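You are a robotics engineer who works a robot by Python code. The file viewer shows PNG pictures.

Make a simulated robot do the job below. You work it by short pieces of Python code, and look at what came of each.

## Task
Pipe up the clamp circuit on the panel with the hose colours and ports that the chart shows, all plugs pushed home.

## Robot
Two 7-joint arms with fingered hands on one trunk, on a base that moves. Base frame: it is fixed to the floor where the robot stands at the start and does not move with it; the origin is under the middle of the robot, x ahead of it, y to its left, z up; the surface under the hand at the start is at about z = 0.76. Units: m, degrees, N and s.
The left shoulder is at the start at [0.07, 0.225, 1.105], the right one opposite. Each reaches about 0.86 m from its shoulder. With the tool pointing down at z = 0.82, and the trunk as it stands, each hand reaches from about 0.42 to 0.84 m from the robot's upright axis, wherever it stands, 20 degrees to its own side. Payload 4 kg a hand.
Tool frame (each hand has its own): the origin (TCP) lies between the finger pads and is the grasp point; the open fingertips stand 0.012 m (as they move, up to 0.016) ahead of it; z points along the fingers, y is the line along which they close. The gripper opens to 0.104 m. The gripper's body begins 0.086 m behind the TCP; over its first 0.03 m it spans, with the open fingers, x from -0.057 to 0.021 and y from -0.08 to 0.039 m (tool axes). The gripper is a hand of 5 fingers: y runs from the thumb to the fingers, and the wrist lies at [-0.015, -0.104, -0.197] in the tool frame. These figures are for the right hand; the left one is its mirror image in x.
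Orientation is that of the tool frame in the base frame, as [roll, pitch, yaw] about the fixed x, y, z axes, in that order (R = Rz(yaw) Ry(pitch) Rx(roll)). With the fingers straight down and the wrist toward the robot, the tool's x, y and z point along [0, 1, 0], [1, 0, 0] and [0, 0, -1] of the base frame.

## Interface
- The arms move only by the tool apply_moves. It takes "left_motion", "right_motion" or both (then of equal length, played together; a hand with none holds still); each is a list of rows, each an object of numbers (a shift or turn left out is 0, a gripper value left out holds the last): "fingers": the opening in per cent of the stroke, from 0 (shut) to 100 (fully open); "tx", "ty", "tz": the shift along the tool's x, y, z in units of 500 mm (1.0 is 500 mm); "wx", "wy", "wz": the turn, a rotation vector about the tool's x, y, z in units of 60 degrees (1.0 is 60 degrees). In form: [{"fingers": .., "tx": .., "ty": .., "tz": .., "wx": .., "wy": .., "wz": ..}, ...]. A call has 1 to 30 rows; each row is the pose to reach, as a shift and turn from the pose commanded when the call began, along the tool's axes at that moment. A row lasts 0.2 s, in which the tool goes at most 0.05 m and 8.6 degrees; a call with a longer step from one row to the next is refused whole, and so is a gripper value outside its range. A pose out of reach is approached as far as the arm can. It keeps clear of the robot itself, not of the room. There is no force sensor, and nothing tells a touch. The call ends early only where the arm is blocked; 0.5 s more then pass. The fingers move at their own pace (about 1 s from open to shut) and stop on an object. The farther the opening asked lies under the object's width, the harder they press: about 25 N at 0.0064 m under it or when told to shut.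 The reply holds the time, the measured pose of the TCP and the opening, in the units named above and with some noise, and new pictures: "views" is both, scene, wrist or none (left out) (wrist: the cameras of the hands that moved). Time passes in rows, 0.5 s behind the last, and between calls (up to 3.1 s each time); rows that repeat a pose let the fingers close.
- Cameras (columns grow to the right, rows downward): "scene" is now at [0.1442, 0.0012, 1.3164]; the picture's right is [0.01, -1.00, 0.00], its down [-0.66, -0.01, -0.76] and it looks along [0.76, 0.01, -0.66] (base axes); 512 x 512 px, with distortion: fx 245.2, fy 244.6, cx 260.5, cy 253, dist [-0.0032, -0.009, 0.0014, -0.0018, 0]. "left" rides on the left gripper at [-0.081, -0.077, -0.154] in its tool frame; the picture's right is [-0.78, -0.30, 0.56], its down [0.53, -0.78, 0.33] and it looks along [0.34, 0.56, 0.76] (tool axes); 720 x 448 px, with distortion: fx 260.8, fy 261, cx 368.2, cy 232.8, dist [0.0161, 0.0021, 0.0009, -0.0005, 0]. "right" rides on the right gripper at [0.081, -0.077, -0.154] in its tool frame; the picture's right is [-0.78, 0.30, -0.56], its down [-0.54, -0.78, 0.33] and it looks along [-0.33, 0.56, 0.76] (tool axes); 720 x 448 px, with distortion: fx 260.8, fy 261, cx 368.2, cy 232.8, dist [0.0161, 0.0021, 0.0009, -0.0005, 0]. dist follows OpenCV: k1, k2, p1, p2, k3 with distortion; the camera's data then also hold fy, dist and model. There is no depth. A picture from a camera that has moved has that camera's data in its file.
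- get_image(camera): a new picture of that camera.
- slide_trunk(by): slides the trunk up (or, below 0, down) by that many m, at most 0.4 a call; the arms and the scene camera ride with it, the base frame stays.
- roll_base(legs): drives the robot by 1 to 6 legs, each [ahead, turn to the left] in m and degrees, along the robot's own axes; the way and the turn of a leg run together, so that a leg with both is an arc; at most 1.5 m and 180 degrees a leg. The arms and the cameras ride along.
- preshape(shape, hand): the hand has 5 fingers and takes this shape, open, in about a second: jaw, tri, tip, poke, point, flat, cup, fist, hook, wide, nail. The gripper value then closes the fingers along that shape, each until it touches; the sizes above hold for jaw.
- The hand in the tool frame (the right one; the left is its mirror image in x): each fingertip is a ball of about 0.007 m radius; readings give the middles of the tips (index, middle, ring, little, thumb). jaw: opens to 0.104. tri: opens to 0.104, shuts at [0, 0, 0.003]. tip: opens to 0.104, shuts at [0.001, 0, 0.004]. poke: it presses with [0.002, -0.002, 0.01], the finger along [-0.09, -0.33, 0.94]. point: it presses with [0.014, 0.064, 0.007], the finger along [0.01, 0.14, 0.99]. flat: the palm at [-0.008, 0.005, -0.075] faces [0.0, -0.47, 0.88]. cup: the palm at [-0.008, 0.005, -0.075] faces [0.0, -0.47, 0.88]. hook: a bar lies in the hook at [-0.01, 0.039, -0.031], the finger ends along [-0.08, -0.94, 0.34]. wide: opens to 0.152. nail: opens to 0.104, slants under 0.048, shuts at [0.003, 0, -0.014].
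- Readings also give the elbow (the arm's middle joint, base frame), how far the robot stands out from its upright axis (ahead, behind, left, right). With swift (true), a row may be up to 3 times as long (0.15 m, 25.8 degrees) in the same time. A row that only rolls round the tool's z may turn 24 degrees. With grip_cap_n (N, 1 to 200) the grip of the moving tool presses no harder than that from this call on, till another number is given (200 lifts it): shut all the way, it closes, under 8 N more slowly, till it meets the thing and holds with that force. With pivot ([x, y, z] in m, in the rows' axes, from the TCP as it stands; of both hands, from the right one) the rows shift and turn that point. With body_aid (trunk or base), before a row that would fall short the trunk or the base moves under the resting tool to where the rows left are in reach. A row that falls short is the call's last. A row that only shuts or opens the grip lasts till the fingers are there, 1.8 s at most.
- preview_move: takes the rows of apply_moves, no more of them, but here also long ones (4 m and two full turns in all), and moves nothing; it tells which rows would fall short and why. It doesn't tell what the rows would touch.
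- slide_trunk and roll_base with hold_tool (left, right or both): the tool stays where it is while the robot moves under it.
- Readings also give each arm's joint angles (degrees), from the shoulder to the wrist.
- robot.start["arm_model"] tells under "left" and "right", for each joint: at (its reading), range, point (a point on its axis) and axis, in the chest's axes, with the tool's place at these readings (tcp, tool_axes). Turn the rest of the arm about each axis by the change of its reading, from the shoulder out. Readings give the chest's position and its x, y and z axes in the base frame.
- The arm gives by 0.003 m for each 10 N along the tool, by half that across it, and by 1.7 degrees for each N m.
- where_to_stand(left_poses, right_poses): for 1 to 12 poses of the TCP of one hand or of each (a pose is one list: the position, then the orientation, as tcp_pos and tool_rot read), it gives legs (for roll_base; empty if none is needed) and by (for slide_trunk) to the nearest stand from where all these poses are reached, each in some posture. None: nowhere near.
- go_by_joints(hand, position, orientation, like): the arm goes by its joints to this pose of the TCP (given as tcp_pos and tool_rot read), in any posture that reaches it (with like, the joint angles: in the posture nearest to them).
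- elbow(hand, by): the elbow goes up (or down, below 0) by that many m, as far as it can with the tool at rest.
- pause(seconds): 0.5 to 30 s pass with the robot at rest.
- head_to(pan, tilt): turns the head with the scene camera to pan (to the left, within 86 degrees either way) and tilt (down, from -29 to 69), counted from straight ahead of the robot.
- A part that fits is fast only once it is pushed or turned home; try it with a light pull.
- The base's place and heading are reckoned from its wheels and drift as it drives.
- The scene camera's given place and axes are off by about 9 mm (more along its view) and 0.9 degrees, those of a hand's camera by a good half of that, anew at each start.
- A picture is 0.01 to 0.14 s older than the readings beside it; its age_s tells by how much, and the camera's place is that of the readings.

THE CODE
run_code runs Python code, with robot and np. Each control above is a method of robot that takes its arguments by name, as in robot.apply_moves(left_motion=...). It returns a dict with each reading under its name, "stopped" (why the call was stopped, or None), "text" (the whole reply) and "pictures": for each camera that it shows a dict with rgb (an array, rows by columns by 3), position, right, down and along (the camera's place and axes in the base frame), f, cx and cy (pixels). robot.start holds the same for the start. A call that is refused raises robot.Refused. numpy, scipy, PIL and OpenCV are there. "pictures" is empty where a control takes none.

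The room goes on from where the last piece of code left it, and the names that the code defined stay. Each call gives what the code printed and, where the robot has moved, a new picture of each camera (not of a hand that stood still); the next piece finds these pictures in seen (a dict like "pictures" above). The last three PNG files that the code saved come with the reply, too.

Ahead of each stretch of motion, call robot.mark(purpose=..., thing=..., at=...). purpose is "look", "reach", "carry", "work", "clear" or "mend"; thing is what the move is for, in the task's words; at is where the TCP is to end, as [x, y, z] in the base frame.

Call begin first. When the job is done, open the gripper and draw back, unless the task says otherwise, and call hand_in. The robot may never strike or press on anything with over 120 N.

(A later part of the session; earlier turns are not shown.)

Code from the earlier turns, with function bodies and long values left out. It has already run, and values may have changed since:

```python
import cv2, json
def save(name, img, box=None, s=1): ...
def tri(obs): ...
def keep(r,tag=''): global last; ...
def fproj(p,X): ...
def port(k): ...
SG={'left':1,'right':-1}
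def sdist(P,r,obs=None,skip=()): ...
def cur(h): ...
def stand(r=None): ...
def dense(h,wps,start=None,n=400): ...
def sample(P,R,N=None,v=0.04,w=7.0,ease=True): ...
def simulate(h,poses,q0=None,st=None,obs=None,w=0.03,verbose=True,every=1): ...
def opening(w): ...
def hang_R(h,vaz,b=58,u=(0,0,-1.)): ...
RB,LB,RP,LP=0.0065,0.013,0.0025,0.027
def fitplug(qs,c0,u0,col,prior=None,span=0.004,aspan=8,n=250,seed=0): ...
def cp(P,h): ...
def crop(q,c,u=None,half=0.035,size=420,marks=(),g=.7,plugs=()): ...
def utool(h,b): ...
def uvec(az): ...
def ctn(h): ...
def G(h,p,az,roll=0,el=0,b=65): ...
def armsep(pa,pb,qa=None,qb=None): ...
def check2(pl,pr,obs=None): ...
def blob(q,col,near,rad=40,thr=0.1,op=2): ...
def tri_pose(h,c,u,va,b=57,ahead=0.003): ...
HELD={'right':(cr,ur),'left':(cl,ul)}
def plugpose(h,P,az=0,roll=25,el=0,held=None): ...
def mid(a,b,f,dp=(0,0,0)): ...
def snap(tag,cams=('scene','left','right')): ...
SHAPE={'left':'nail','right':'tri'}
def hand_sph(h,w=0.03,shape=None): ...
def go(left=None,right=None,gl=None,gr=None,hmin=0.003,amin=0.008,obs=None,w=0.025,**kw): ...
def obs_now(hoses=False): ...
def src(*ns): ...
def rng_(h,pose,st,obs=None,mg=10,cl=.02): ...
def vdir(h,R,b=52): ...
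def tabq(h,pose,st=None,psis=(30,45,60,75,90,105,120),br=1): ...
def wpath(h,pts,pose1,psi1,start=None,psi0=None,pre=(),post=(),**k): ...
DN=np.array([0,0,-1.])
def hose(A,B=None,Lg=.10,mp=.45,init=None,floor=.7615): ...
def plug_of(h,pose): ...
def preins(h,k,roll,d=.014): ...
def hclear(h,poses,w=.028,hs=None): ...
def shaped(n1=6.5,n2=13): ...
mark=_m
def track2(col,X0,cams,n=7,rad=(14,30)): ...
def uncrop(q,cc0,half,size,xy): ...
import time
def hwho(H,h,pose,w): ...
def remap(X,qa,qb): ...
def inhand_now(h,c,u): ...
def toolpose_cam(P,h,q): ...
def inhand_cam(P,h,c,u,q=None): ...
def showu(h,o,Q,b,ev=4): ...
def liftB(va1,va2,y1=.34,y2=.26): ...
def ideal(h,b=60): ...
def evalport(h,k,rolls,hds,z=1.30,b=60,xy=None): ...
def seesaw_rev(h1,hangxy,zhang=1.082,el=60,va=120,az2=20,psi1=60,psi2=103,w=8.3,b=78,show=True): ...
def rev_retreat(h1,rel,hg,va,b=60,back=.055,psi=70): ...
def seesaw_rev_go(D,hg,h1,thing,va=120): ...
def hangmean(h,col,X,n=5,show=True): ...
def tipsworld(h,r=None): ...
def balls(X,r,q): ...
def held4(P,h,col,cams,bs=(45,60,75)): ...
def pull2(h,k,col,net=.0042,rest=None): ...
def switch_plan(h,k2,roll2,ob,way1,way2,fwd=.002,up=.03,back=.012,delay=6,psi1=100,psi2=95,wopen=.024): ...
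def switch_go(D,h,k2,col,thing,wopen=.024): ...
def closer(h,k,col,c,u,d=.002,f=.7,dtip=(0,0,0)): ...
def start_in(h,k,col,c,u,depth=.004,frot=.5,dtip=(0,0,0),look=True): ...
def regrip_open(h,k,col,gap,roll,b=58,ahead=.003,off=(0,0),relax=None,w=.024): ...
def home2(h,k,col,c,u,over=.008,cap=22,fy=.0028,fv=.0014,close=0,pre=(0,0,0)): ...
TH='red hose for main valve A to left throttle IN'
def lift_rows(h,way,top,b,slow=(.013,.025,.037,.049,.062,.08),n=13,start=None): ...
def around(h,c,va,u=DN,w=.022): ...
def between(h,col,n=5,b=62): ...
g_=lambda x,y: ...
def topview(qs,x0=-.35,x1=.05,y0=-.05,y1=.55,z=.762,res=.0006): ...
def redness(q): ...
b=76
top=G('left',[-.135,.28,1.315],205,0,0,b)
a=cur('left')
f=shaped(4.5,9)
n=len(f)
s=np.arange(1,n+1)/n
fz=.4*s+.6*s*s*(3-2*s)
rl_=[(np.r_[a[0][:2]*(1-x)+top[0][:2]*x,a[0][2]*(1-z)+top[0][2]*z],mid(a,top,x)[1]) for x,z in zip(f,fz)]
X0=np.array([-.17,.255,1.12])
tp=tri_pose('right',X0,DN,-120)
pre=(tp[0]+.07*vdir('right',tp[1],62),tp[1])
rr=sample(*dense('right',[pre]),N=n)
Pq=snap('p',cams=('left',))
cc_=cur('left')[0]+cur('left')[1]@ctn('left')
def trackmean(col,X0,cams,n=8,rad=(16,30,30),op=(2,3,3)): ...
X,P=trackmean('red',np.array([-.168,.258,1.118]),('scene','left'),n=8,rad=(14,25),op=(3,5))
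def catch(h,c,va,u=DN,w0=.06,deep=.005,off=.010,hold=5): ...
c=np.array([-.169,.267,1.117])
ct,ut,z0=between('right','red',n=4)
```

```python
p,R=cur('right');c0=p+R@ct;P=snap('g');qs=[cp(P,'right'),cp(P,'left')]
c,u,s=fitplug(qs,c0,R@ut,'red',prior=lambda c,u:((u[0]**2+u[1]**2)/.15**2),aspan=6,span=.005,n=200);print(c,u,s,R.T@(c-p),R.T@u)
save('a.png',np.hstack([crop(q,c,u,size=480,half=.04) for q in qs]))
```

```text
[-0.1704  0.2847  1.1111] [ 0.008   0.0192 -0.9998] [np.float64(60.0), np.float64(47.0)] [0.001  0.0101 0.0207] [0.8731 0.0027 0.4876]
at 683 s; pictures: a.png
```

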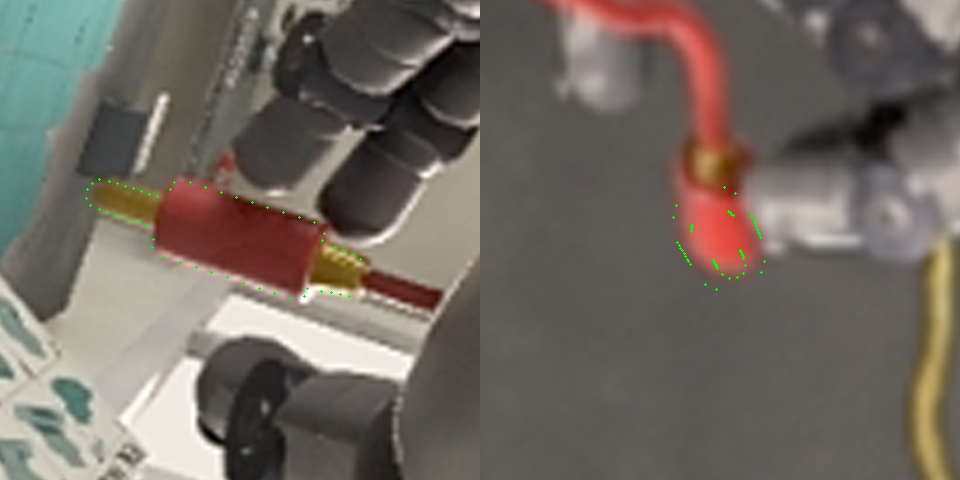

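```python
y=R[:,1];v=vdir('right',R,62);A=(p+.008*y+.003*DN,R);B_=(A[0]-.005*v,R)
ok=go(right=[mid((p,R),A,f) for f in(.25,.5,.75,1)]+[mid(A,B_,.5),B_,B_],gr=opening(.022))
def between2(h,o,col,c0,n=3):
    p,R=cur(h);out=[]
    for i in range(n):
        P=snap('g',cams=(h,o));qs=[cp(P,h),cp(P,o)]
        c,u,s=fitplug(qs,c0,DN,col,prior=lambda c,u:((u[0]**2+u[1]**2)/.1**2),aspan=4,span=.006,n=150);c0=c;pt,Rt=toolpose_cam(P,h,qs[0]);ct=Rt.T@(c-pt);ut=Rt.T@u;out.append(np.r_[c,u,ct,ut])
        print(c.round(4),(ct*1e3).round(1),'z0 %.1f'%((ct[2]-ct[0]*ut[2]/ut[0])*1e3),[float(x) for x in s])
    save('a.png',np.hstack([crop(q,c,u,size=420,half=.04) for q in qs]));m=np.mean(out,0);return m[:3],m[3:6],m[6:9],m[9:]
c,u,ct,ut=between2('right','left','red',c+.005*v)
```

```text
right at [-0.175   0.2726  1.1187] err [ 0.5 -1.6  0.7] [-0.  -0.   0.2] q [ 61.   0. -68.  85. -89.  45.  74.] psi 56 arm 77 chart w 0.0225 z 1.302 t 685.1
[-0.174   0.2837  1.1111] [ 1.4  5.  13.3] z0 12.2 [60.0, 58.0]
[-0.1741  0.2833  1.1112] [ 1.5  4.8 13. ] z0 11.7 [56.0, 64.0]
[-0.174   0.2836  1.1111] [ 1.5  5.  13.3] z0 12.1 [61.0, 58.0]
at 685 s; pictures: scene, right, a.png
```

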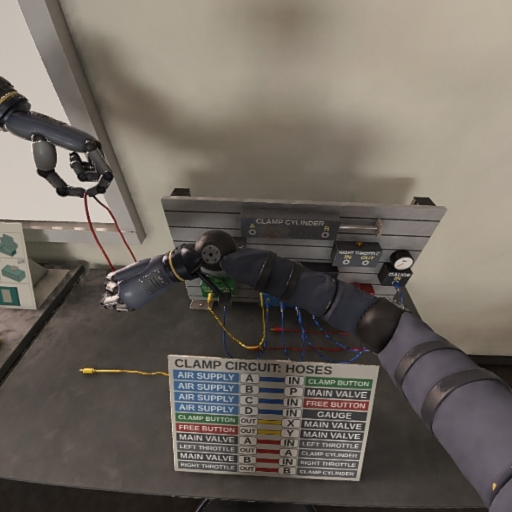

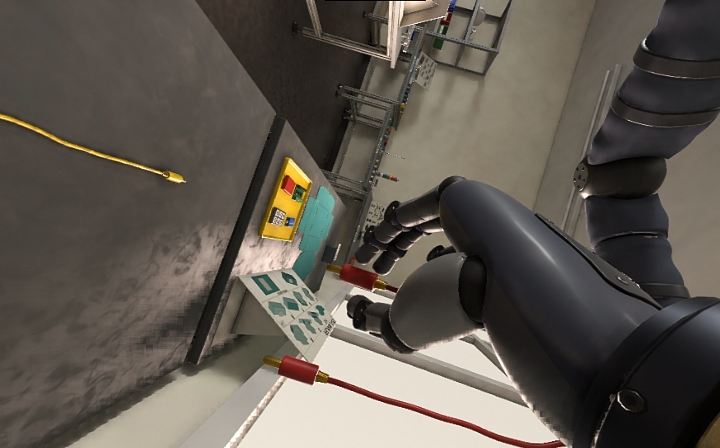

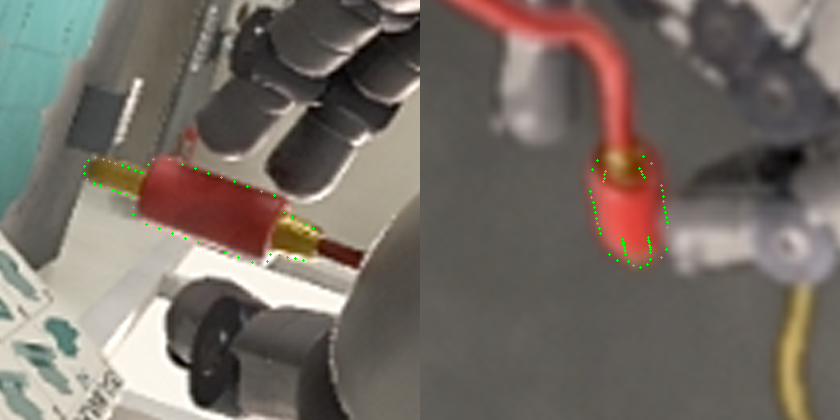

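```python
def close_on(h,ct,ut,z0=.003,ahead=.003,w=.021):
    p,R=cur(h);tg=np.array([0,-.0004,z0])+ahead*ut;d=R@(ct-tg);dl=R[:,1]*(d@R[:,1]);t=(p+d,R)
    rows=[(p+dl*.7+(d-dl)*.15,R),(p+dl+(d-dl)*.6,R),t,t] if np.linalg.norm(d)>.003 else [t,t]
    ok=go(**{h:rows+[t]*4,'g'+h[0]:[opening(w)]*len(rows)+[0]*4},grip_cap_n=5);ft=np.array(last[h+'_fingertips'])
    print('index %.1f middle %.1f'%((ft[0,1]-ft[4,1])*1e3,(ft[1,1]-ft[4,1])*1e3),ft[[0,1,4]].tolist());return ok
ok=close_on('right',ct,ut,z0=.0028)
P=snap('g');save('a.png',held4(P,'right','red',('right','left'),bs=(50,62)))
```

```text
right at [-0.1754  0.2819  1.1154] err [-0.1 -1.1  0.3] [-0.  -0.   0.2] q [ 61.  -1. -69.  83. -90.  44.  73.] psi 55 arm 77 chart w 0.0057 z 1.302 t 687.7
index 20.6 middle 15.8 [[0.0089, 0.01, 0.004], [-0.0087, 0.0052, 0.0029], [0.0, -0.0106, 0.0035]]
right 50 [ 4.1 -1.  -2.4] z0 -5.4 b 53.8 yaw -6.4 [48.0, 37.0] tot 79
right 62 [ 5.8 -1.8 -4.5] z0 -7.2 b 65.0 yaw -12.2 [50.0, 53.0] tot 91
at 688 s; pictures: scene, right, a.png
```

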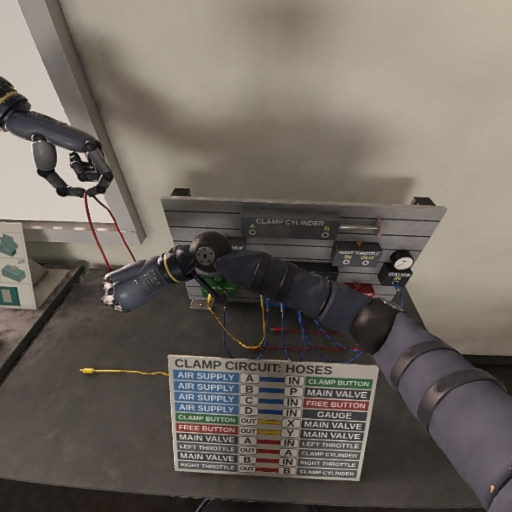

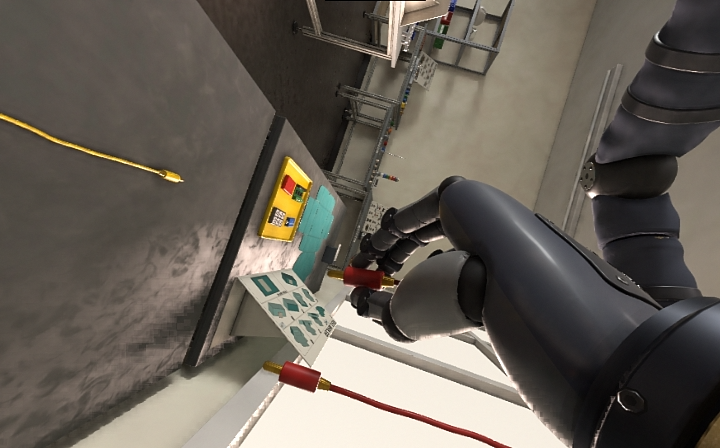

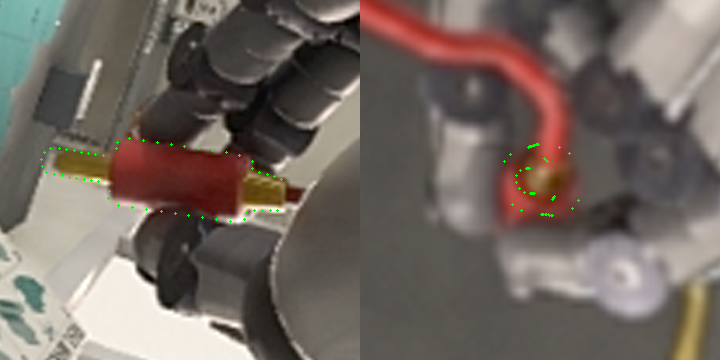

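```python
p,R=cur('right');t=(p+.007*v,R);mark('mend','take the red plug squarely',t[0])
ok=go(right=[(p,R),(p,R),mid((p,R),t,.3),mid((p,R),t,.7),t,t],gr=opening(.022))
c,u,ct,ut=between2('right','left','red',t[0]+R@np.array([.0025,0,.004]),n=4)
```

```text
right at [-0.1789  0.2759  1.1154] err [-0.1 -1.4  0.5] [-0.  -0.   0.2] q [ 61.   0. -69.  85. -90.  44.  74.] psi 56 arm 76 chart w 0.0197 z 1.302 t 690.2
[-0.1746  0.2841  1.1109] [-1.   0.8 11.2] z0 12.0 [59.0, 61.0]
[-0.1746  0.2841  1.1109] [-1.   0.7 11.2] z0 12.0 [55.0, 60.0]
[-0.1747  0.2839  1.1109] [-0.9  0.8 11. ] z0 11.7 [60.0, 63.0]
[-0.1746  0.2838  1.1108] [-0.7  0.7 11. ] z0 11.7 [52.0, 64.0]
at 690 s; pictures: scene, right, a.png
```

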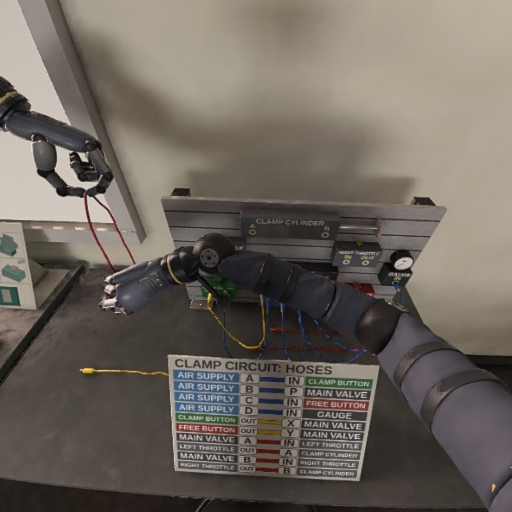

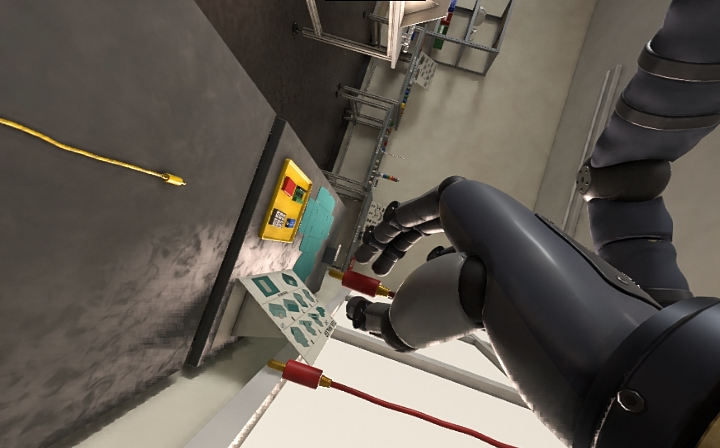

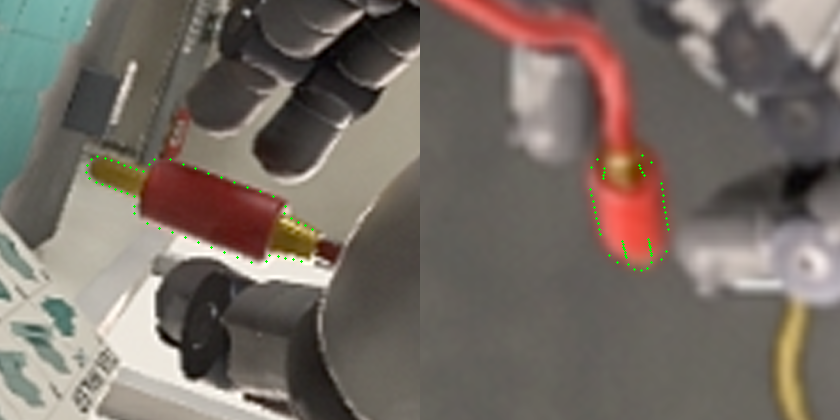

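```python
def settle_on(h,ct,ut,z0=.0033,ahead=.003,w=.024):
    p,R=cur(h);tg=np.array([0,-.0004,z0])+ahead*ut;d=R@(ct-tg);dl=R[:,1]*(d@R[:,1]);t=(p+d,R)
    return go(**{h:[(p+dl*.7+(d-dl)*.1,R),(p+dl+(d-dl)*.5,R),(p+dl+(d-dl)*.85,R),t],'g'+h[0]:opening(w)})
def shut(h,dt=(0,0,0)):
    p,R=cur(h);t=(p+R@np.array(dt),R);ok=go(**{h:[t]*5,'g'+h[0]:0},grip_cap_n=5);ft=np.array(last[h+'_fingertips'])
    print('index %.1f middle %.1f'%((ft[0,1]-ft[4,1])*1e3,(ft[1,1]-ft[4,1])*1e3),ft[[0,1,4]].tolist());return ok
ok=settle_on('right',ct,ut,z0=.004)
c,u,ct,ut=between2('right','left','red',c,n=3);z0=ct[2]-ct[0]*ut[2]/ut[0]
if abs(z0-.004)<.0015 and abs(ct[1])<.0018:
    ok=shut('right');P=snap('g');save('b.png',held4(P,'right','red',('right','left'),bs=(50,62)))
```

```text
right at [-0.1766  0.2816  1.1158] err [-0.3 -1.2  0.4] [-0.   0.   0.2] q [ 61.  -1. -69.  83. -90.  44.  74.] psi 55 arm 77 chart w 0.0223 z 1.302 t 691.5
[-0.1734  0.2831  1.1111] [ 2.9 -1.8  5.3] z0 2.9 [51.0, 59.0]
[-0.1734  0.2833  1.1108] [ 3.  -1.7  5.6] z0 3.0 [55.0, 62.0]
[-0.1734  0.2833  1.1108] [ 3.  -1.7  5.5] z0 3.0 [60.0, 63.0]
right at [-0.1766  0.2816  1.1158] err [ 0.1 -1.8  0.3] [-0.   0.   0.2] q [ 61.  -1. -69.  83. -90.  44.  74.] psi 55 arm 77 chart w 0.0037 z 1.302 t 693.3
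index 22.8 middle 18.7 [[0.0092, 0.0121, 0.0037], [-0.0087, 0.008, 0.004], [-0.0002, -0.0107, 0.003]]
right 50 [2.9 1.5 2.4] z0 -1.2 b 38.9 yaw -4.7 [51.0, 30.0] tot 78
right 62 [2.9 1.5 2.4] z0 -1.2 b 38.9 yaw -4.7 [51.0, 30.0] tot 78
at 693 s; pictures: scene, right, a.png, b.png
```

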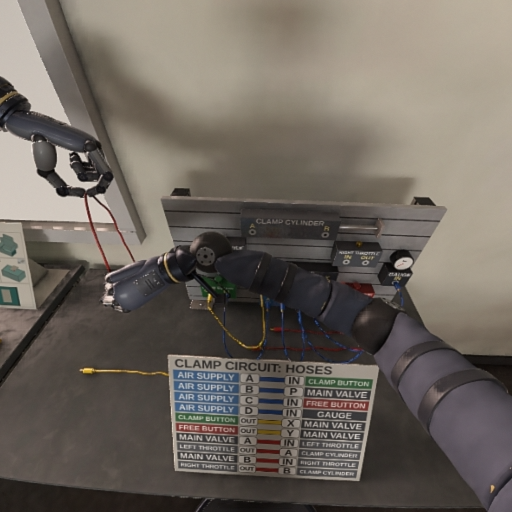

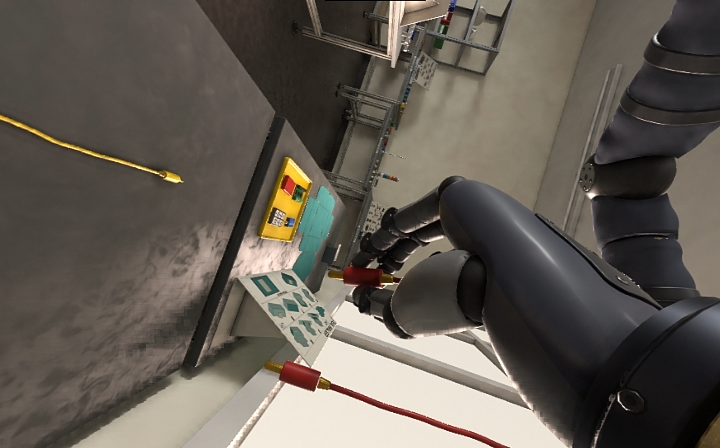

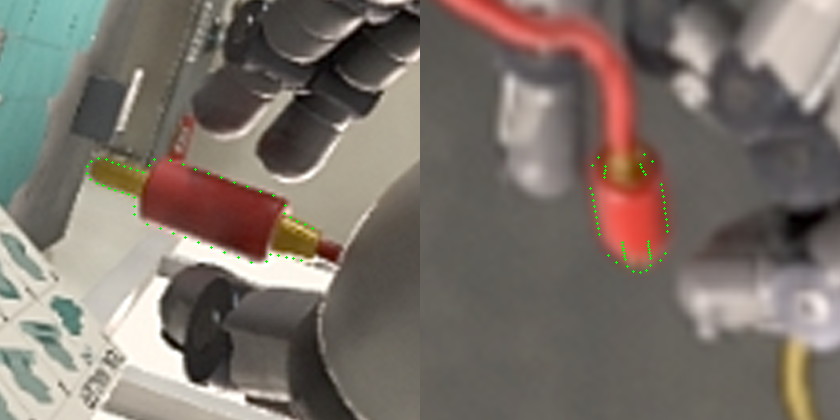

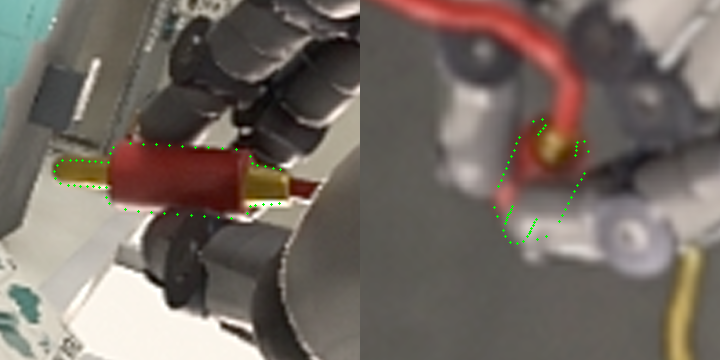

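```python
u_=utool('right',42);u_[1]=-.1;HELD['right']=(np.array([.003,.0005,.0025]),u_/np.linalg.norm(u_))
def idx_pose(h,P_,va,el,b,side=-1):
    az=va-side*90*SG[h];ui=np.r_[np.cos(np.radians(el))*uvec(az)[:2],np.sin(np.radians(el))];R=hang_R(h,va,b,ui);return (np.array(P_)-R@ctn(h),R)
for va in(110,125):
  for el in(0,35,55):
    ps=idx_pose('left',[-.16,.14,1.335],va,el,76);print(va,el,(ps[1]@utool('left',76)).round(2));tabq('left',ps,psis=(60,85,110))
for az_,ro,el in((-20,55,20),(-20,70,40),(-20,85,55),(0,85,60),(-40,85,60)):
    hi=plugpose('right',[-.11,.12,1.51],az_,ro,el);print(az_,ro,el,hose(plug_of('right',hi))[-1].round(3));tabq('right',hi,psis=(60,85,110))
```

```text
110 0 [-0.94 -0.34  0.  ]
  psi 60 [ 39.  51. -33. 104.   7.  50.  82.] arm 208 Ez 1.145
  psi 85 [ 66.  63. -72. 104.  35.  57.  59.] arm 210 Ez 1.239
  psi 110 [ 105.   61. -122.  104.   56.   71.   44.] arm 209 Ez 1.337
110 35 [-0.77 -0.28  0.57]
  psi 60 [ 25.  54. -26. 119.  26.  24.  89.] arm 189 Ez 1.125
  psi 85 [ 54.  68. -65. 119.  62.  40.  60.] arm 200 Ez 1.227
  psi 110 [ 107.   66. -127.  119.   79.   60.   51.] arm 208 Ez 1.334
110 55 [-0.54 -0.2   0.82]
  psi 60 [ 19.  55. -22. 128.  65.  10.  66.] arm 190 Ez 1.124
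  psi 85 [ 50.  71. -61. 128.  88.  31.  51.] arm 201 Ez 1.231
  psi 110 [ 112.   68. -132.  128.   97.   53.   53.] arm 210 Ez 1.342
125 0 [-0.82 -0.57  0.  ]
  psi 60 [ 29.  54. -26. 115.  13.  34.  68.] arm 213 Ez 1.136
  psi 85 [ 59.  68. -66. 115.  47.  45.  40.] arm 223 Ez 1.237
  psi 110 [ 110.   66. -128.  115.   67.   62.   26.] arm 232 Ez 1.342
125 35 [-0.67 -0.47  0.57]
  psi 60 [ 19.  54. -24. 128.  71.  18.  33.] arm 177 Ez 1.119
  psi 85 [ 50.  70. -64. 128.  88.  40.  25.] arm 188 Ez 1.225
  psi 110 [ 108.   67. -130.  128.   97.   62.   26.] arm 197 Ez 1.335
125 55 [-0.47 -0.33  0.82]
  psi 60 [ 19.  54. -25. 136. 127.  23.  -7.] arm 180 Ez 1.119
  psi 85 [ 52.  70. -66. 136. 116.  43.  15.] arm 190 Ez 1.228
  psi 110 [ 111.   66. -132.  136.  116.   63.   27.] arm 199 Ez 1.343
-20 55 20 [-0.166  0.14   1.111]
  psi 60 [ 108.  -28.  -40.   64. -168.  132.   14.] arm 160 Ez 1.403
  psi 85 [ 117.  -20.  -56.   64. -138.  126.   29.] arm 159 Ez 1.453
  psi 110 [ 129.  -15.  -73.   64. -113.  116.   38.] arm 136 Ez 1.505
-20 70 40 [-0.153  0.136  1.1  ]
  psi 60 [ 93. -22. -49.  90. 177. 122.  15.] arm 135 Ez 1.331
  psi 85 [ 107.  -12.  -62.   90. -156.  119.   35.] arm 135 Ez 1.404
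  psi 110 [ 122.   -7.  -77.   90. -133.  109.   51.] arm 132 Ez 1.481
-20 85 55 [-0.141  0.131  1.093]
  psi 60 [ 83. -12. -55. 105. 170. 104.  18.] arm 142 Ez 1.277
  psi 85 [ 100.   -3.  -68.  105. -171.  104.   39.] arm 142 Ez 1.365
  psi 110 [ 118.    1.  -84.  105. -153.   99.   57.] arm 139 Ez 1.457
0 85 60 [-0.139  0.12   1.091]
  psi 60 [  81.    2.  -54.  114. -176.   82.   19.] arm 168 Ez 1.261
  psi 85 [  98.   11.  -70.  114. -167.   79.   40.] arm 167 Ez 1.356
  psi 110 [ 118.   15.  -89.  114. -160.   73.   60.] arm 164 Ez 1.454
-40 85 60 [-0.132  0.138  1.091]
  psi 60 [ 83. -22. -59.  91. 148. 112.  14.] arm 149 Ez 1.277
  psi 85 [ 99. -15. -71.  91. 173. 118.  33.] arm 150 Ez 1.357
  psi 110 [ 115.  -11.  -85.   91. -162.  116.   52.] arm 148 Ez 1.441
at 693 s; pictures: none, as the robot has not moved
```

```python
for az_,ro,el in((25,60,25),(30,75,40),(30,85,55),(40,85,55)):
    hi=plugpose('right',[-.11,.09,1.52],az_,ro,el);print(az_,ro,el,hose(plug_of('right',hi))[-1].round(3));tabq('right',hi,psis=(60,85,110))
hi=plugpose('right',[-.11,.10,1.52],30,78,45);hg=hose(plug_of('right',hi))[-1]+.021*DN
rel=idx_pose('left',hg+[.012,0,.235+.008],108,48,76)
dl=wpath('left',[np.array([-.125,.22,1.31])],rel,100)
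dr=wpath('right',[np.array([-.165,.20,1.17]),np.array([-.135,.09,1.31]),np.array([-.12,.065,1.43])],hi,85)
n=max(len(sample(*dl,w=8)),len(sample(*dr,w=8,v=.03)));D={'left':sample(*dl,N=n,w=8),'right':sample(*dr,N=n,w=8,v=.03)};check2(D['left'],D['right'])
ol=simulate('left',D['left'],verbose=False);orr=simulate('right',D['right'],verbose=False)
for i in range(0,n,2):
    pl,pr=D['left'][i],D['right'][i];pin=pl[0]+pl[1]@ctn('left');c_,u_=plug_of('right',pr);ui=pl[1]@utool('left',76)
    print(i,pin.round(3),c_.round(3),'d %.3f'%np.linalg.norm(pin+.02*ui-(c_-.041*u_)),'ui',ui.round(2),'u',u_.round(2),'sep %.0f'%(1e3*armsep(pl,pr,ol[i][0],orr[i][0])),ol[i][0].round())
print(hg)
```

```text
25 60 25 [-0.161  0.066  1.118]
  psi 60 [ 101.    4.  -42.   97. -124.  103.    2.] arm 186 Ez 1.379
  psi 85 [ 115.   15.  -61.   97. -108.   87.   10.] arm 182 Ez 1.446
  psi 110 [132.  21. -83.  97. -93.  69.  14.] arm 165 Ez 1.515
30 75 40 [-0.149  0.067  1.11 ]
  psi 60 [  92.   18.  -46.  108. -122.   72.    4.] arm 208 Ez 1.328
  psi 85 [ 109.   28.  -67.  108. -113.   54.   14.] arm 203 Ez 1.408
  psi 110 [ 130.   31.  -93.  108. -106.   36.   23.] arm 189 Ez 1.491
30 85 55 [-0.139  0.073  1.103]
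  psi 60 [  84.   23.  -49.  112. -130.   47.    4.] arm 212 Ez 1.280
  psi 85 [ 102.   32.  -72.  112. -133.   32.   25.] arm 226 Ez 1.371
  psi 110 [ 125.   34.  -99.  112. -156.   19.   64.] arm 213 Ez 1.465
40 85 55 [-0.135  0.069  1.103]
  psi 60 [  84.   25.  -50.  106. -109.   38.  -14.] arm 220 Ez 1.283
  psi 85 [ 103.   34.  -75.  106. -106.   19.   -2.] arm 252 Ez 1.371
  psi 110 [ 125.   34. -103.  106.  172.    3.   95.] arm 235 Ez 1.462
left n 20 min mg 32 arm 173 hand 140 minq6 46 end q [  84.   59. -101.  120.   92.   46.   44.]
right n 20 min mg 23 arm 76 hand 99 minq6 44 end q [  87.   15.  -44.  109. -127.   68.    3.]
sep 71
0 [-0.134  0.277  1.316] [-0.175  0.274  1.117] d 0.165 ui [-0.91 -0.41  0.01] u [ 0.29  0.25 -0.92] sep 126 [ 128.   57. -115.   80.  -35.   83.  139.]
2 [-0.131  0.265  1.318] [-0.169  0.233  1.142] d 0.153 ui [-0.93 -0.36  0.06] u [ 0.48  0.29 -0.83] sep 134 [ 125.   58. -114.   79.  -25.   81.  132.]
4 [-0.127  0.25   1.32 ] [-0.161  0.19   1.176] d 0.141 ui [-0.95 -0.3   0.1 ] u [ 0.66  0.31 -0.68] sep 133 [ 120.   60. -112.   78.  -14.   78.  124.]
6 [-0.125  0.234  1.321] [-0.151  0.151  1.216] d 0.133 ui [-0.96 -0.25  0.14] u [ 0.81  0.32 -0.48] sep 113 [ 113.   61. -109.   79.   -3.   75.  116.]
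8 [-0.125  0.217  1.321] [-0.141  0.116  1.259] d 0.127 ui [-0.96 -0.22  0.17] u [ 0.91  0.32 -0.26] sep 99 [ 105.   62. -106.   82.    8.   72.  108.]
10 [-0.125  0.199  1.321] [-0.132  0.092  1.305] d 0.120 ui [-0.95 -0.19  0.23] u [ 0.95  0.31 -0.03] sep 88 [  97.   63. -101.   86.   20.   68.   99.]
12 [-0.126  0.178  1.321] [-0.125  0.077  1.356] d 0.114 ui [-0.93 -0.17  0.32] u [0.93 0.31 0.2 ] sep 72 [ 89.  63. -98.  92.  33.  65.  90.]
14 [-0.127  0.153  1.322] [-0.118  0.067  1.411] d 0.115 ui [-0.89 -0.16  0.44] u [0.86 0.3  0.42] sep 74 [ 83.  62. -96.  99.  47.  60.  79.]
16 [-0.129  0.122  1.324] [-0.113  0.073  1.468] d 0.123 ui [-0.79 -0.16  0.59] u [0.74 0.32 0.59] sep 84 [ 81.  61. -97. 109.  66.  54.  64.]
18 [-0.133  0.087  1.328] [-0.11   0.095  1.512] d 0.141 ui [-0.67 -0.19  0.72] u [0.63 0.35 0.69] sep 87 [  83.   59. -100.  119.   87.   48.   48.]
[-0.146   0.0792  1.086 ]
at 693 s; pictures: none, as the robot has not moved
```

```python
Hfree=hose(plug_of('right',D['right'][-1]))
def down_rows(rel,hg,va=120,back=.07):
    tp=tri_pose('left',hg,DN,va);pre=(tp[0]+back*vdir('left',tp[1],62),tp[1]);w1=(rel[0]+.045*vdir('left',rel[1],76),rel[1]);vv=uvec(va)
    ms=[(np.r_[(hg+.085*vv)[:2],z],hang_R('left',va-5,70,np.r_[np.cos(np.radians(el))*uvec(va-5+90)[:2],np.sin(np.radians(el))])) for z,el in((1.27,5),(1.17,-45))]
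    return [rel,rel]+sample(*dense('left',[mid(rel,w1,.8)]+ms+[pre],start=rel),w=8.3)
rr=down_rows(D['left'][-1],hg);q_=simulate('left',D['left']+rr,verbose=False);print(len(rr))
for x,y in list(zip(q_,D['left']+rr))[len(D['left'])-1::2]: print(x[0].round(),int(x[1]),int(x[2]*1e3),int(x[3]*1e3),hclear('left',[y],.06,hs=[Hfree]),int(1e3*armsep(y,D['right'][-1],x[0],orr[-1][0])))
```

```text
22
[  84.   59. -101.  120.   92.   46.   44.] 46 173 153 [7] 89
[  84.   59. -101.  120.   92.   46.   44.] 46 173 153 [7] 89
[ 83.  66. -99. 122.  84.  46.  52.] 47 187 163 [29] 99
[ 76.  70. -94. 117.  63.  53.  57.] 52 195 176 [65] 120
[ 69.  70. -89. 111.  48.  63.  55.] 52 198 181 [85] 152
[ 68.  68. -88. 104.  36.  71.  50.] 44 204 180 [90] 176
[ 68.  65. -89.  97.  25.  77.  43.] 38 214 163 [90] 205
[ 69.  63. -89.  93.  14.  80.  34.] 34 217 150 [91] 226
[ 71.  63. -90.  93.   4.  80.  25.] 35 214 137 [92] 246
[ 74.  64. -91.  96.  -8.  74.  19.] 40 216 120 [92] 263
[ 77.  66. -93. 101. -20.  66.  16.] 49 221 86 [88] 279
[ 78.  66. -94. 105. -27.  60.  15.] 52 223 67 [85] 289
at 693 s; pictures: none, as the robot has not moved
```

```python
mark('carry',TH,D['right'][-1][0])
ok=go(left=D['left'],right=D['right'],gl=0,gr=0,grip_cap_n=5,w=.013)
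ft=np.array(last['right_fingertips']);print(ft[[0,1,4]])
if ok and ft[0,1]-ft[4,1]>.017:
    rr=down_rows(cur('left'),hg);mark('reach','hanging plug of the red hose',hg)
    ok=go(left=rr,gl=[opening(w) for w in(.02,.035,.05,.06,.07,.08,.09)])
    if ok:
        keep(robot.preshape(shape='tri',hand='left'));SHAPE['left']='tri'
        X,P=trackmean('red',hg,('scene','left'),n=7,rad=(20,70),op=(3,5))
        save('a.png',held4(snap('g',cams=('right','scene')),'right','red',('right','scene'),bs=(35,48)))
```

```text
left at [-0.1301  0.0648  1.3299] err [ 0.3 -1.2 -0.3] [ 0.1 -0.   0. ] q [ 66.  59. -79. 120.  87.  36.  44.] psi 85 arm 168 chart w 0.0000 z 1.303 t 698.6
right at [-0.1131  0.099   1.5178] err [-0.4 -1.9  0.3] [ 0.  -0.   0.1] q [ 101.   26.  -62.  109. -121.   53.   14.] psi 77 arm 271 cyl w 0.0030 z 1.303 t 698.6
[[ 0.0092  0.0121  0.0037]
 [-0.0089  0.0059  0.0031]
 [-0.0017 -0.0091  0.0035]]
left at [-0.1826  0.1426  1.0907] err [ 0.6 -0.8  0.1] [-0.1 -0.   0.1] q [ 73.  66. -87. 105. -29.  61.  17.] psi 93 arm 222 chart w 0.0915 z 1.302 t 704.8
scene 2 [[220.0, 216.0], [298.0, 302.0]]
left 7 [[375.0, 382.0, 387.0, 383.0, 378.0, 373.0, 371.0], [287.0, 308.0, 317.0, 308.0, 291.0, 277.0, 274.0]]
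[-0.2044  0.3483  1.0993] [0.0]
right 35 [2.6 3.3 5.5] z0 1.7 b 34.4 yaw -4.0 [56.0, 4.0] tot 56
right 48 [ 5.2  0.6 -0.1] z0 -6.5 b 39.0 yaw -7.2 [61.0, 29.0] tot 82
at 707 s; pictures: scene, right, left, a.png
```

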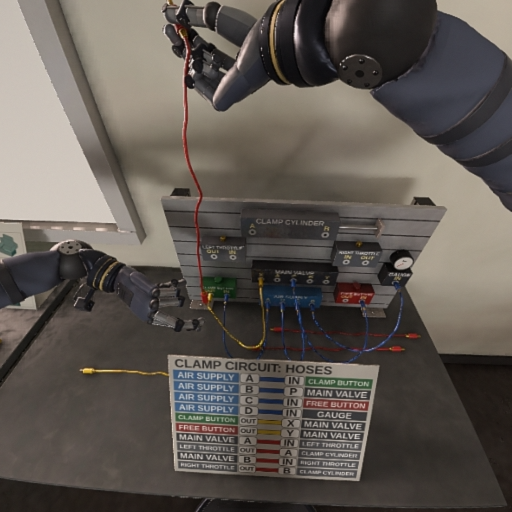

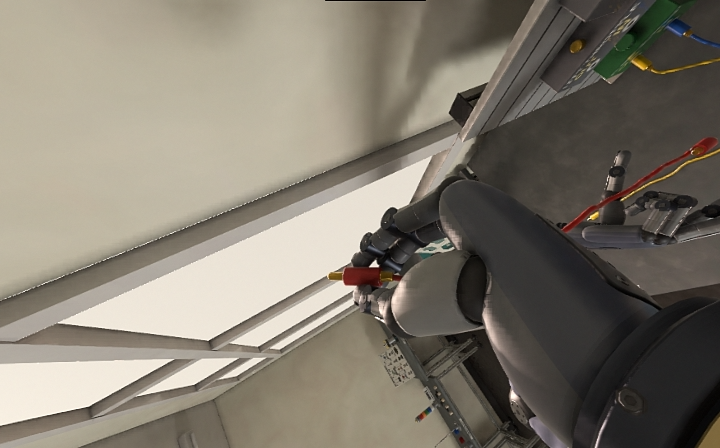

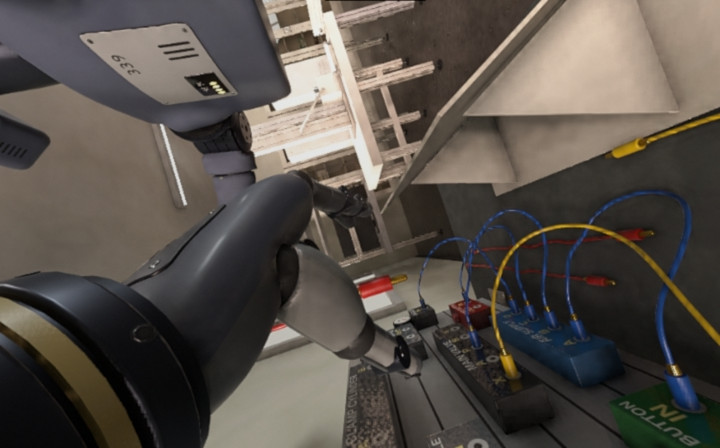

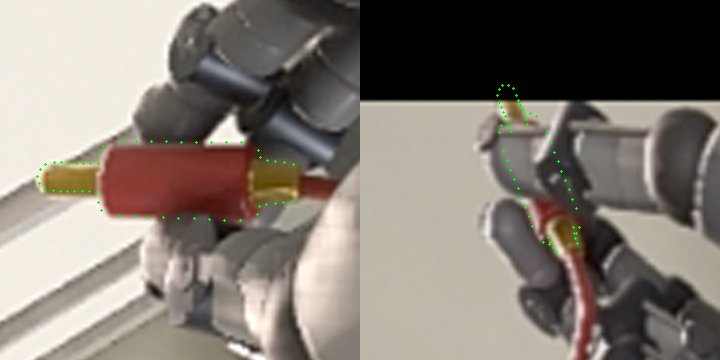

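```python
X,P=trackmean('red',np.array([-.15,.10,1.09]),('scene','left'),n=9,rad=(22,70),op=(3,5))
```

```text
scene 2 [[214.0, 214.0], [300.0, 298.0]]
left 9 [[374.0, 373.0, 376.0, 380.0, 383.0, 383.0, 380.0, 376.0, 373.0], [281.0, 278.0, 287.0, 302.0, 310.0, 308.0, 298.0, 285.0, 279.0]]
[-0.2006  0.3275  1.0988] [0.0]
at 711 s; pictures: none, as the robot has not moved
```

```python
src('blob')
def redpt(q,X,rad):
    uv=fproj(q,X)[0];a=q['rgb'].astype(np.float32);r=np.maximum(a[...,0]-1.35*np.maximum(a[...,1],a[...,2]),0);r=cv2.GaussianBlur(r,(0,0),2.2)
    yy,xx=np.mgrid[:r.shape[0],:r.shape[1]];r=r*(np.hypot(xx-uv[0],yy-uv[1])<rad);w=np.maximum(r-.7*r.max(),0);return np.array([(w*xx).sum(),(w*yy).sum()])/w.sum()
A_,B_=[],[]
for i in range(8):
    P=snap('t',cams=('scene','left'));qs,ql=cp(P,'scene'),cp(P,'left');A_.append(redpt(qs,np.array([-.15,.10,1.09]),16));B_.append(blob(ql,'red',np.array([378,294.]),rad=50,op=5,thr=.15)[:2])
A_,B_=np.array(A_),np.array(B_);print(A_.T.round(1),B_.T.round(0));mm=lambda a:(a.mean(0)+(a.max(0)+a.min(0))/2)/2
X,e=tri([(qs,mm(A_)),(ql,mm(B_))]);print(X,e)
```

```text
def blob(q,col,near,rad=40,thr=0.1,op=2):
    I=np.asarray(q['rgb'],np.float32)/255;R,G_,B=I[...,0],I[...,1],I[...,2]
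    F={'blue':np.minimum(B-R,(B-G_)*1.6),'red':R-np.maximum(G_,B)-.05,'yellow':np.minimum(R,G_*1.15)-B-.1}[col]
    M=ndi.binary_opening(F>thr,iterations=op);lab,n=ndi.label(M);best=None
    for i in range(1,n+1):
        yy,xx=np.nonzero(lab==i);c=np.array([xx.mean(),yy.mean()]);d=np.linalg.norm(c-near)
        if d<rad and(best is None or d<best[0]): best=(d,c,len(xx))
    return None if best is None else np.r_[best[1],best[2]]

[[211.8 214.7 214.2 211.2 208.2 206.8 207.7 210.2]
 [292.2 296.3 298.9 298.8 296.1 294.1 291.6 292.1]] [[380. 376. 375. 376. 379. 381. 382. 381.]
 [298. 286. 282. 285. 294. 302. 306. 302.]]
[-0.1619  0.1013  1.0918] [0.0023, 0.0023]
at 716 s; pictures: none, as the robot has not moved
```

```python
c=np.array([-.1605,.0975,1.0918]);mark('reach','hanging plug of the red hose',tri_pose('left',c,DN,120)[0])
ok=catch('left',c,120,w0=.06,deep=.007);ct,ut,z0=between('left','red',n=4)
P=snap('g');p,R=cur('left');cw=p+R@ct;save('b.png',np.hstack([crop(cp(P,x),cw,R@ut,size=420,half=.04) for x in('right','scene')]))
```

```text
left at [-0.1621  0.1003  1.0965] err [ 1.1  0.2 -0.9] [-0.1  0.1  0.1] q [ 75.  59. -88. 103. -30.  57.  21.] psi 92 arm 192 panel w 0.0212 z 1.303 t 721.4
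x [-1.3 -1.3 -1.  -1.1] y [1.6 1.5 1.8 1.8] z0 [5.3 5.1 6.  5.9] [73. 71. 73. 71.]
at 721 s; pictures: scene, left, a.png, b.png
```

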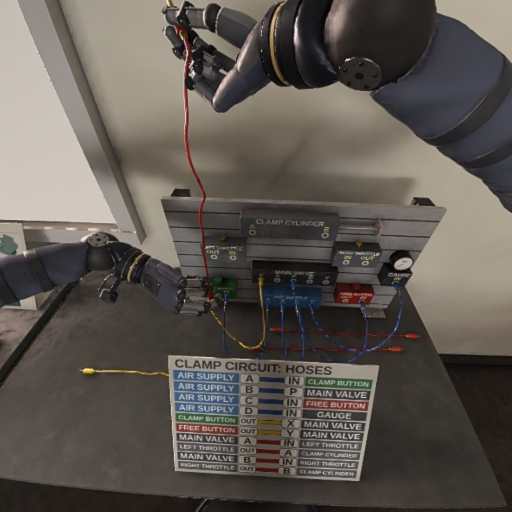

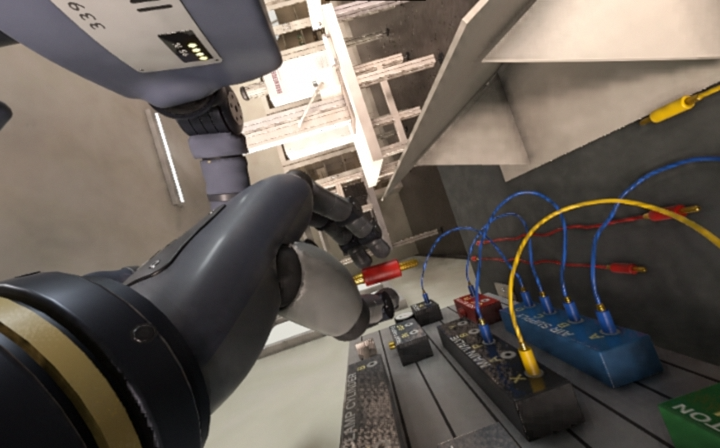

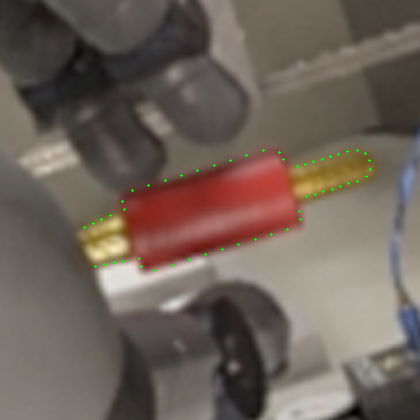

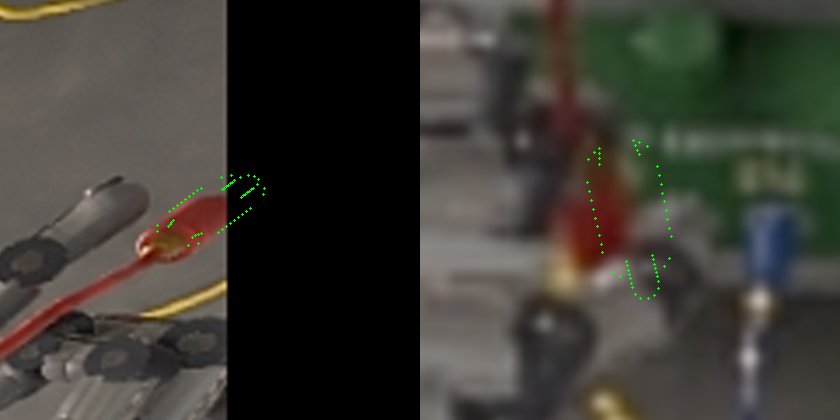

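```python
c,u,ct2,ut2=between2('left','right','red',cw,n=2);print(ct,ct2)
```

```text
[-0.1613  0.1006  1.0927] [-3.2 -0.   1.5] z0 -0.3 [66.0, 33.0]
[-0.1614  0.1007  1.0928] [-3.2 -0.   1.3] z0 -0.7 [64.0, 36.0]
[-0.0012  0.0017  0.0062] [-0.0032 -0.      0.0014]
at 721 s; pictures: a.png
```

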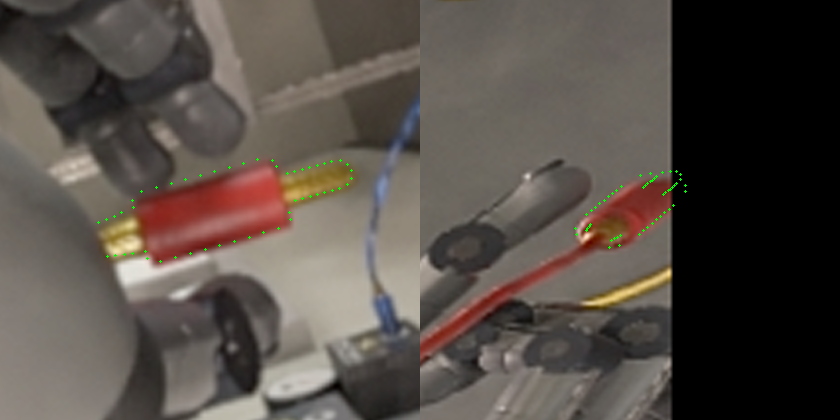

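```python
P=snap('g');T_=tipsworld('left');qs=[cp(P,'right'),cp(P,'scene')]
save('a.png',np.hstack([crop(q,cw,half=.035,size=600,g=.6,marks=[balls(x,.007,q) for x in T_[[0,1,4]]],plugs=[(cw,R@ut)]) for q in qs]))
```

```text
at 721 s; pictures: a.png
```

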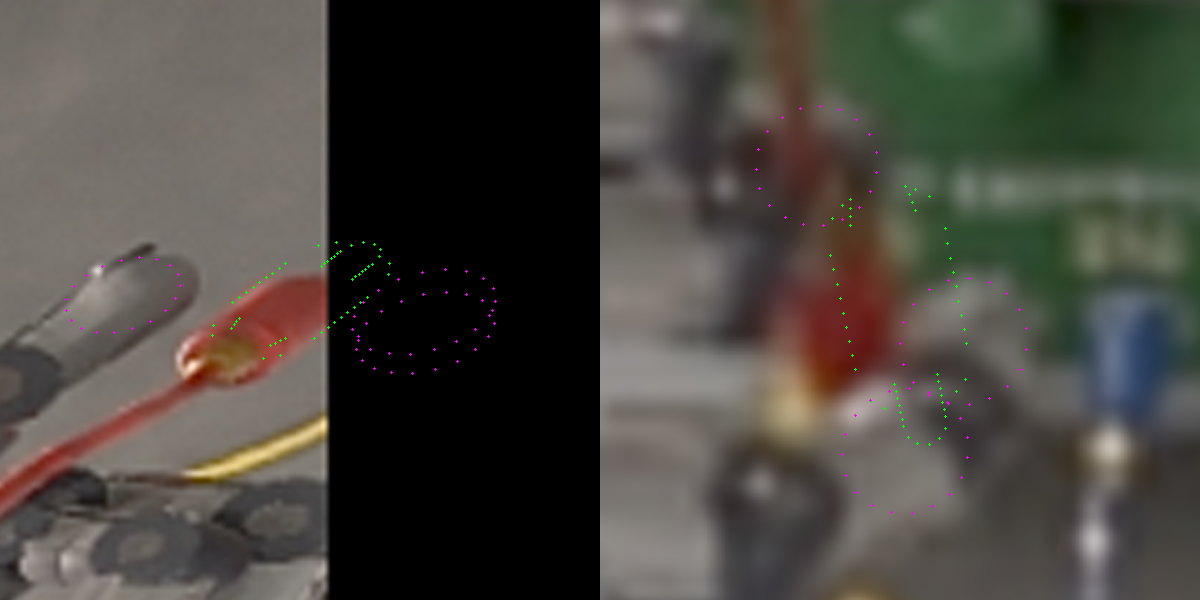

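```python
ok=shut('left',dt=(.0004,.0008,.0006));P=snap('g');save('b.png',held4(P,'left','red',('left','right'),bs=(45,58)))
```

```text
left at [-0.1624  0.0992  1.0966] err [ 0.1  0.3 -0.8] [-0.1  0.1  0.1] q [ 75.  59. -88. 103. -30.  57.  21.] psi 92 arm 193 panel w 0.0029 z 1.303 t 722.8
index 19.8 middle 15.9 [[-0.0091, 0.0087, 0.0058], [0.0093, 0.0048, 0.0044], [0.0014, -0.0111, 0.003]]
left 45 [-4.6  0.1 -0.2] z0 -4.0 b 50.6 yaw -14.7 [57.0, 20.0] tot 66
left 58 [-4.6  0.1 -0.2] z0 -4.0 b 50.6 yaw -14.7 [57.0, 20.0] tot 66
at 723 s; pictures: scene, left, b.png
```

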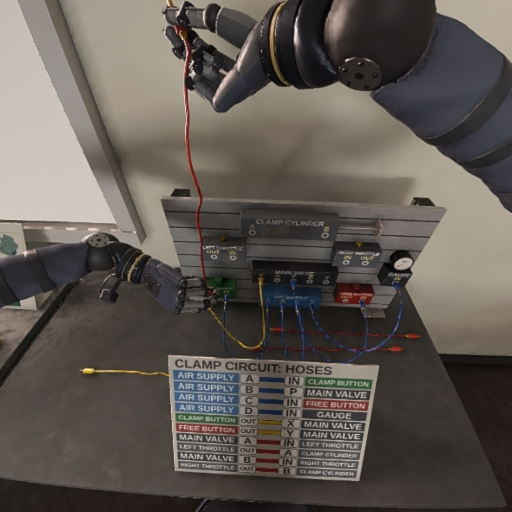

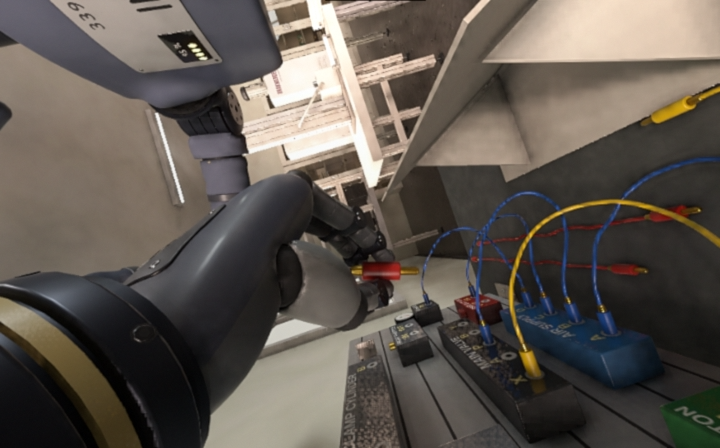

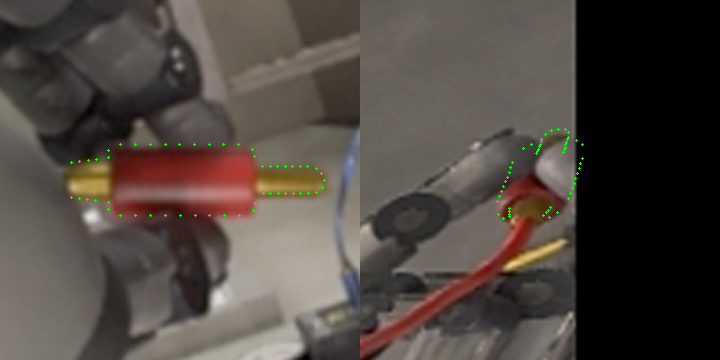

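```python
u_=utool('right',38);u_[1]=-.15;HELD['right']=(np.array([.0042,.0008,.001]),u_/np.linalg.norm(u_))
def evalheld(h,k,rolls,gap=.006):
    for ro in rolls:
        ps=plugpose(h,port(k)-[LB+gap,0,0],0,ro);pr=preins(h,k,ro);o=[]
        for w in(.008,.021):
            S_=hand_sph(h,w);d,who,nm=sdist(S_[:,:3]@ps[1].T+ps[0],S_[:,3],obs_now());i=np.argsort(d)[:2];o.append([(int(j),int(d[j]*1e3),nm[who[j]]) for j in i])
        print(h,k,ro,o,'hose',hclear(h,[pr,ps],.01),rng_(h,pr,stand()),rng_(h,ps,stand()))
for h in SG:
    evalheld(h,'MA',(0,10,20,30));evalheld(h,'LI',(20,35))
```

```text
left MA 0 [[(4, 8, 'pP'), (1, 10, 'mv')], [(4, 2, 'pP'), (1, 8, 'mv')]] hose [15, 14] -(e46) -(e37)
left MA 10 [[(1, 10, 'mv'), (0, 10, 'mv')], [(2, 6, 'pX'), (4, 7, 'pP')]] hose [18, 18] -(e58) -(e50)
left MA 20 [[(3, 9, 'pX'), (1, 10, 'mv')], [(2, 4, 'pX'), (3, 6, 'pX')]] hose [15, 13] 76..116(e67) 64..112(e60)
left MA 30 [[(3, 4, 'pX'), (2, 9, 'pX')], [(3, 2, 'pX'), (2, 3, 'pX')]] hose [10, 7] 56..132(e74) 56..132(e68)
left LI 20 [[(1, 10, 'lt'), (0, 10, 'lt')], [(1, 8, 'lt'), (0, 11, 'lt')]] hose [97, 98] 92..140(e93) 88..140(e88)
left LI 35 [[(1, 10, 'lt'), (0, 10, 'lt')], [(1, 8, 'lt'), (0, 11, 'lt')]] hose [97, 96] 72..136(e99) 68..136(e93)
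right MA 0 [[(4, 8, 'pX'), (0, 9, 'mv')], [(4, 1, 'pX'), (1, 9, 'mv')]] hose [14, 13] 116..128(e75) 112..128(e70)
right MA 10 [[(0, 9, 'mv'), (1, 10, 'mv')], [(4, 5, 'pX'), (2, 6, 'pP')]] hose [15, 13] 104..132(e81) 96..132(e77)
right MA 20 [[(0, 9, 'mv'), (3, 9, 'pP')], [(2, 4, 'pP'), (3, 7, 'pP')]] hose [12, 10] 88..132(e87) 80..132(e83)
right MA 30 [[(3, 6, 'pP'), (0, 9, 'mv')], [(2, 4, 'pP'), (3, 4, 'pP')]] hose [6, 5] 76..132(e92) 76..132(e88)
right LI 20 [[(0, 9, 'lt'), (1, 10, 'lt')], [(1, 9, 'lt'), (0, 10, 'lt')]] hose [91, 89] -(e69) -(e64)
right LI 35 [[(0, 9, 'lt'), (1, 10, 'lt')], [(1, 9, 'lt'), (0, 10, 'lt')]] hose [90, 87] 76..128(e80) 68..124(e75)
at 723 s; pictures: none, as the robot has not moved
```

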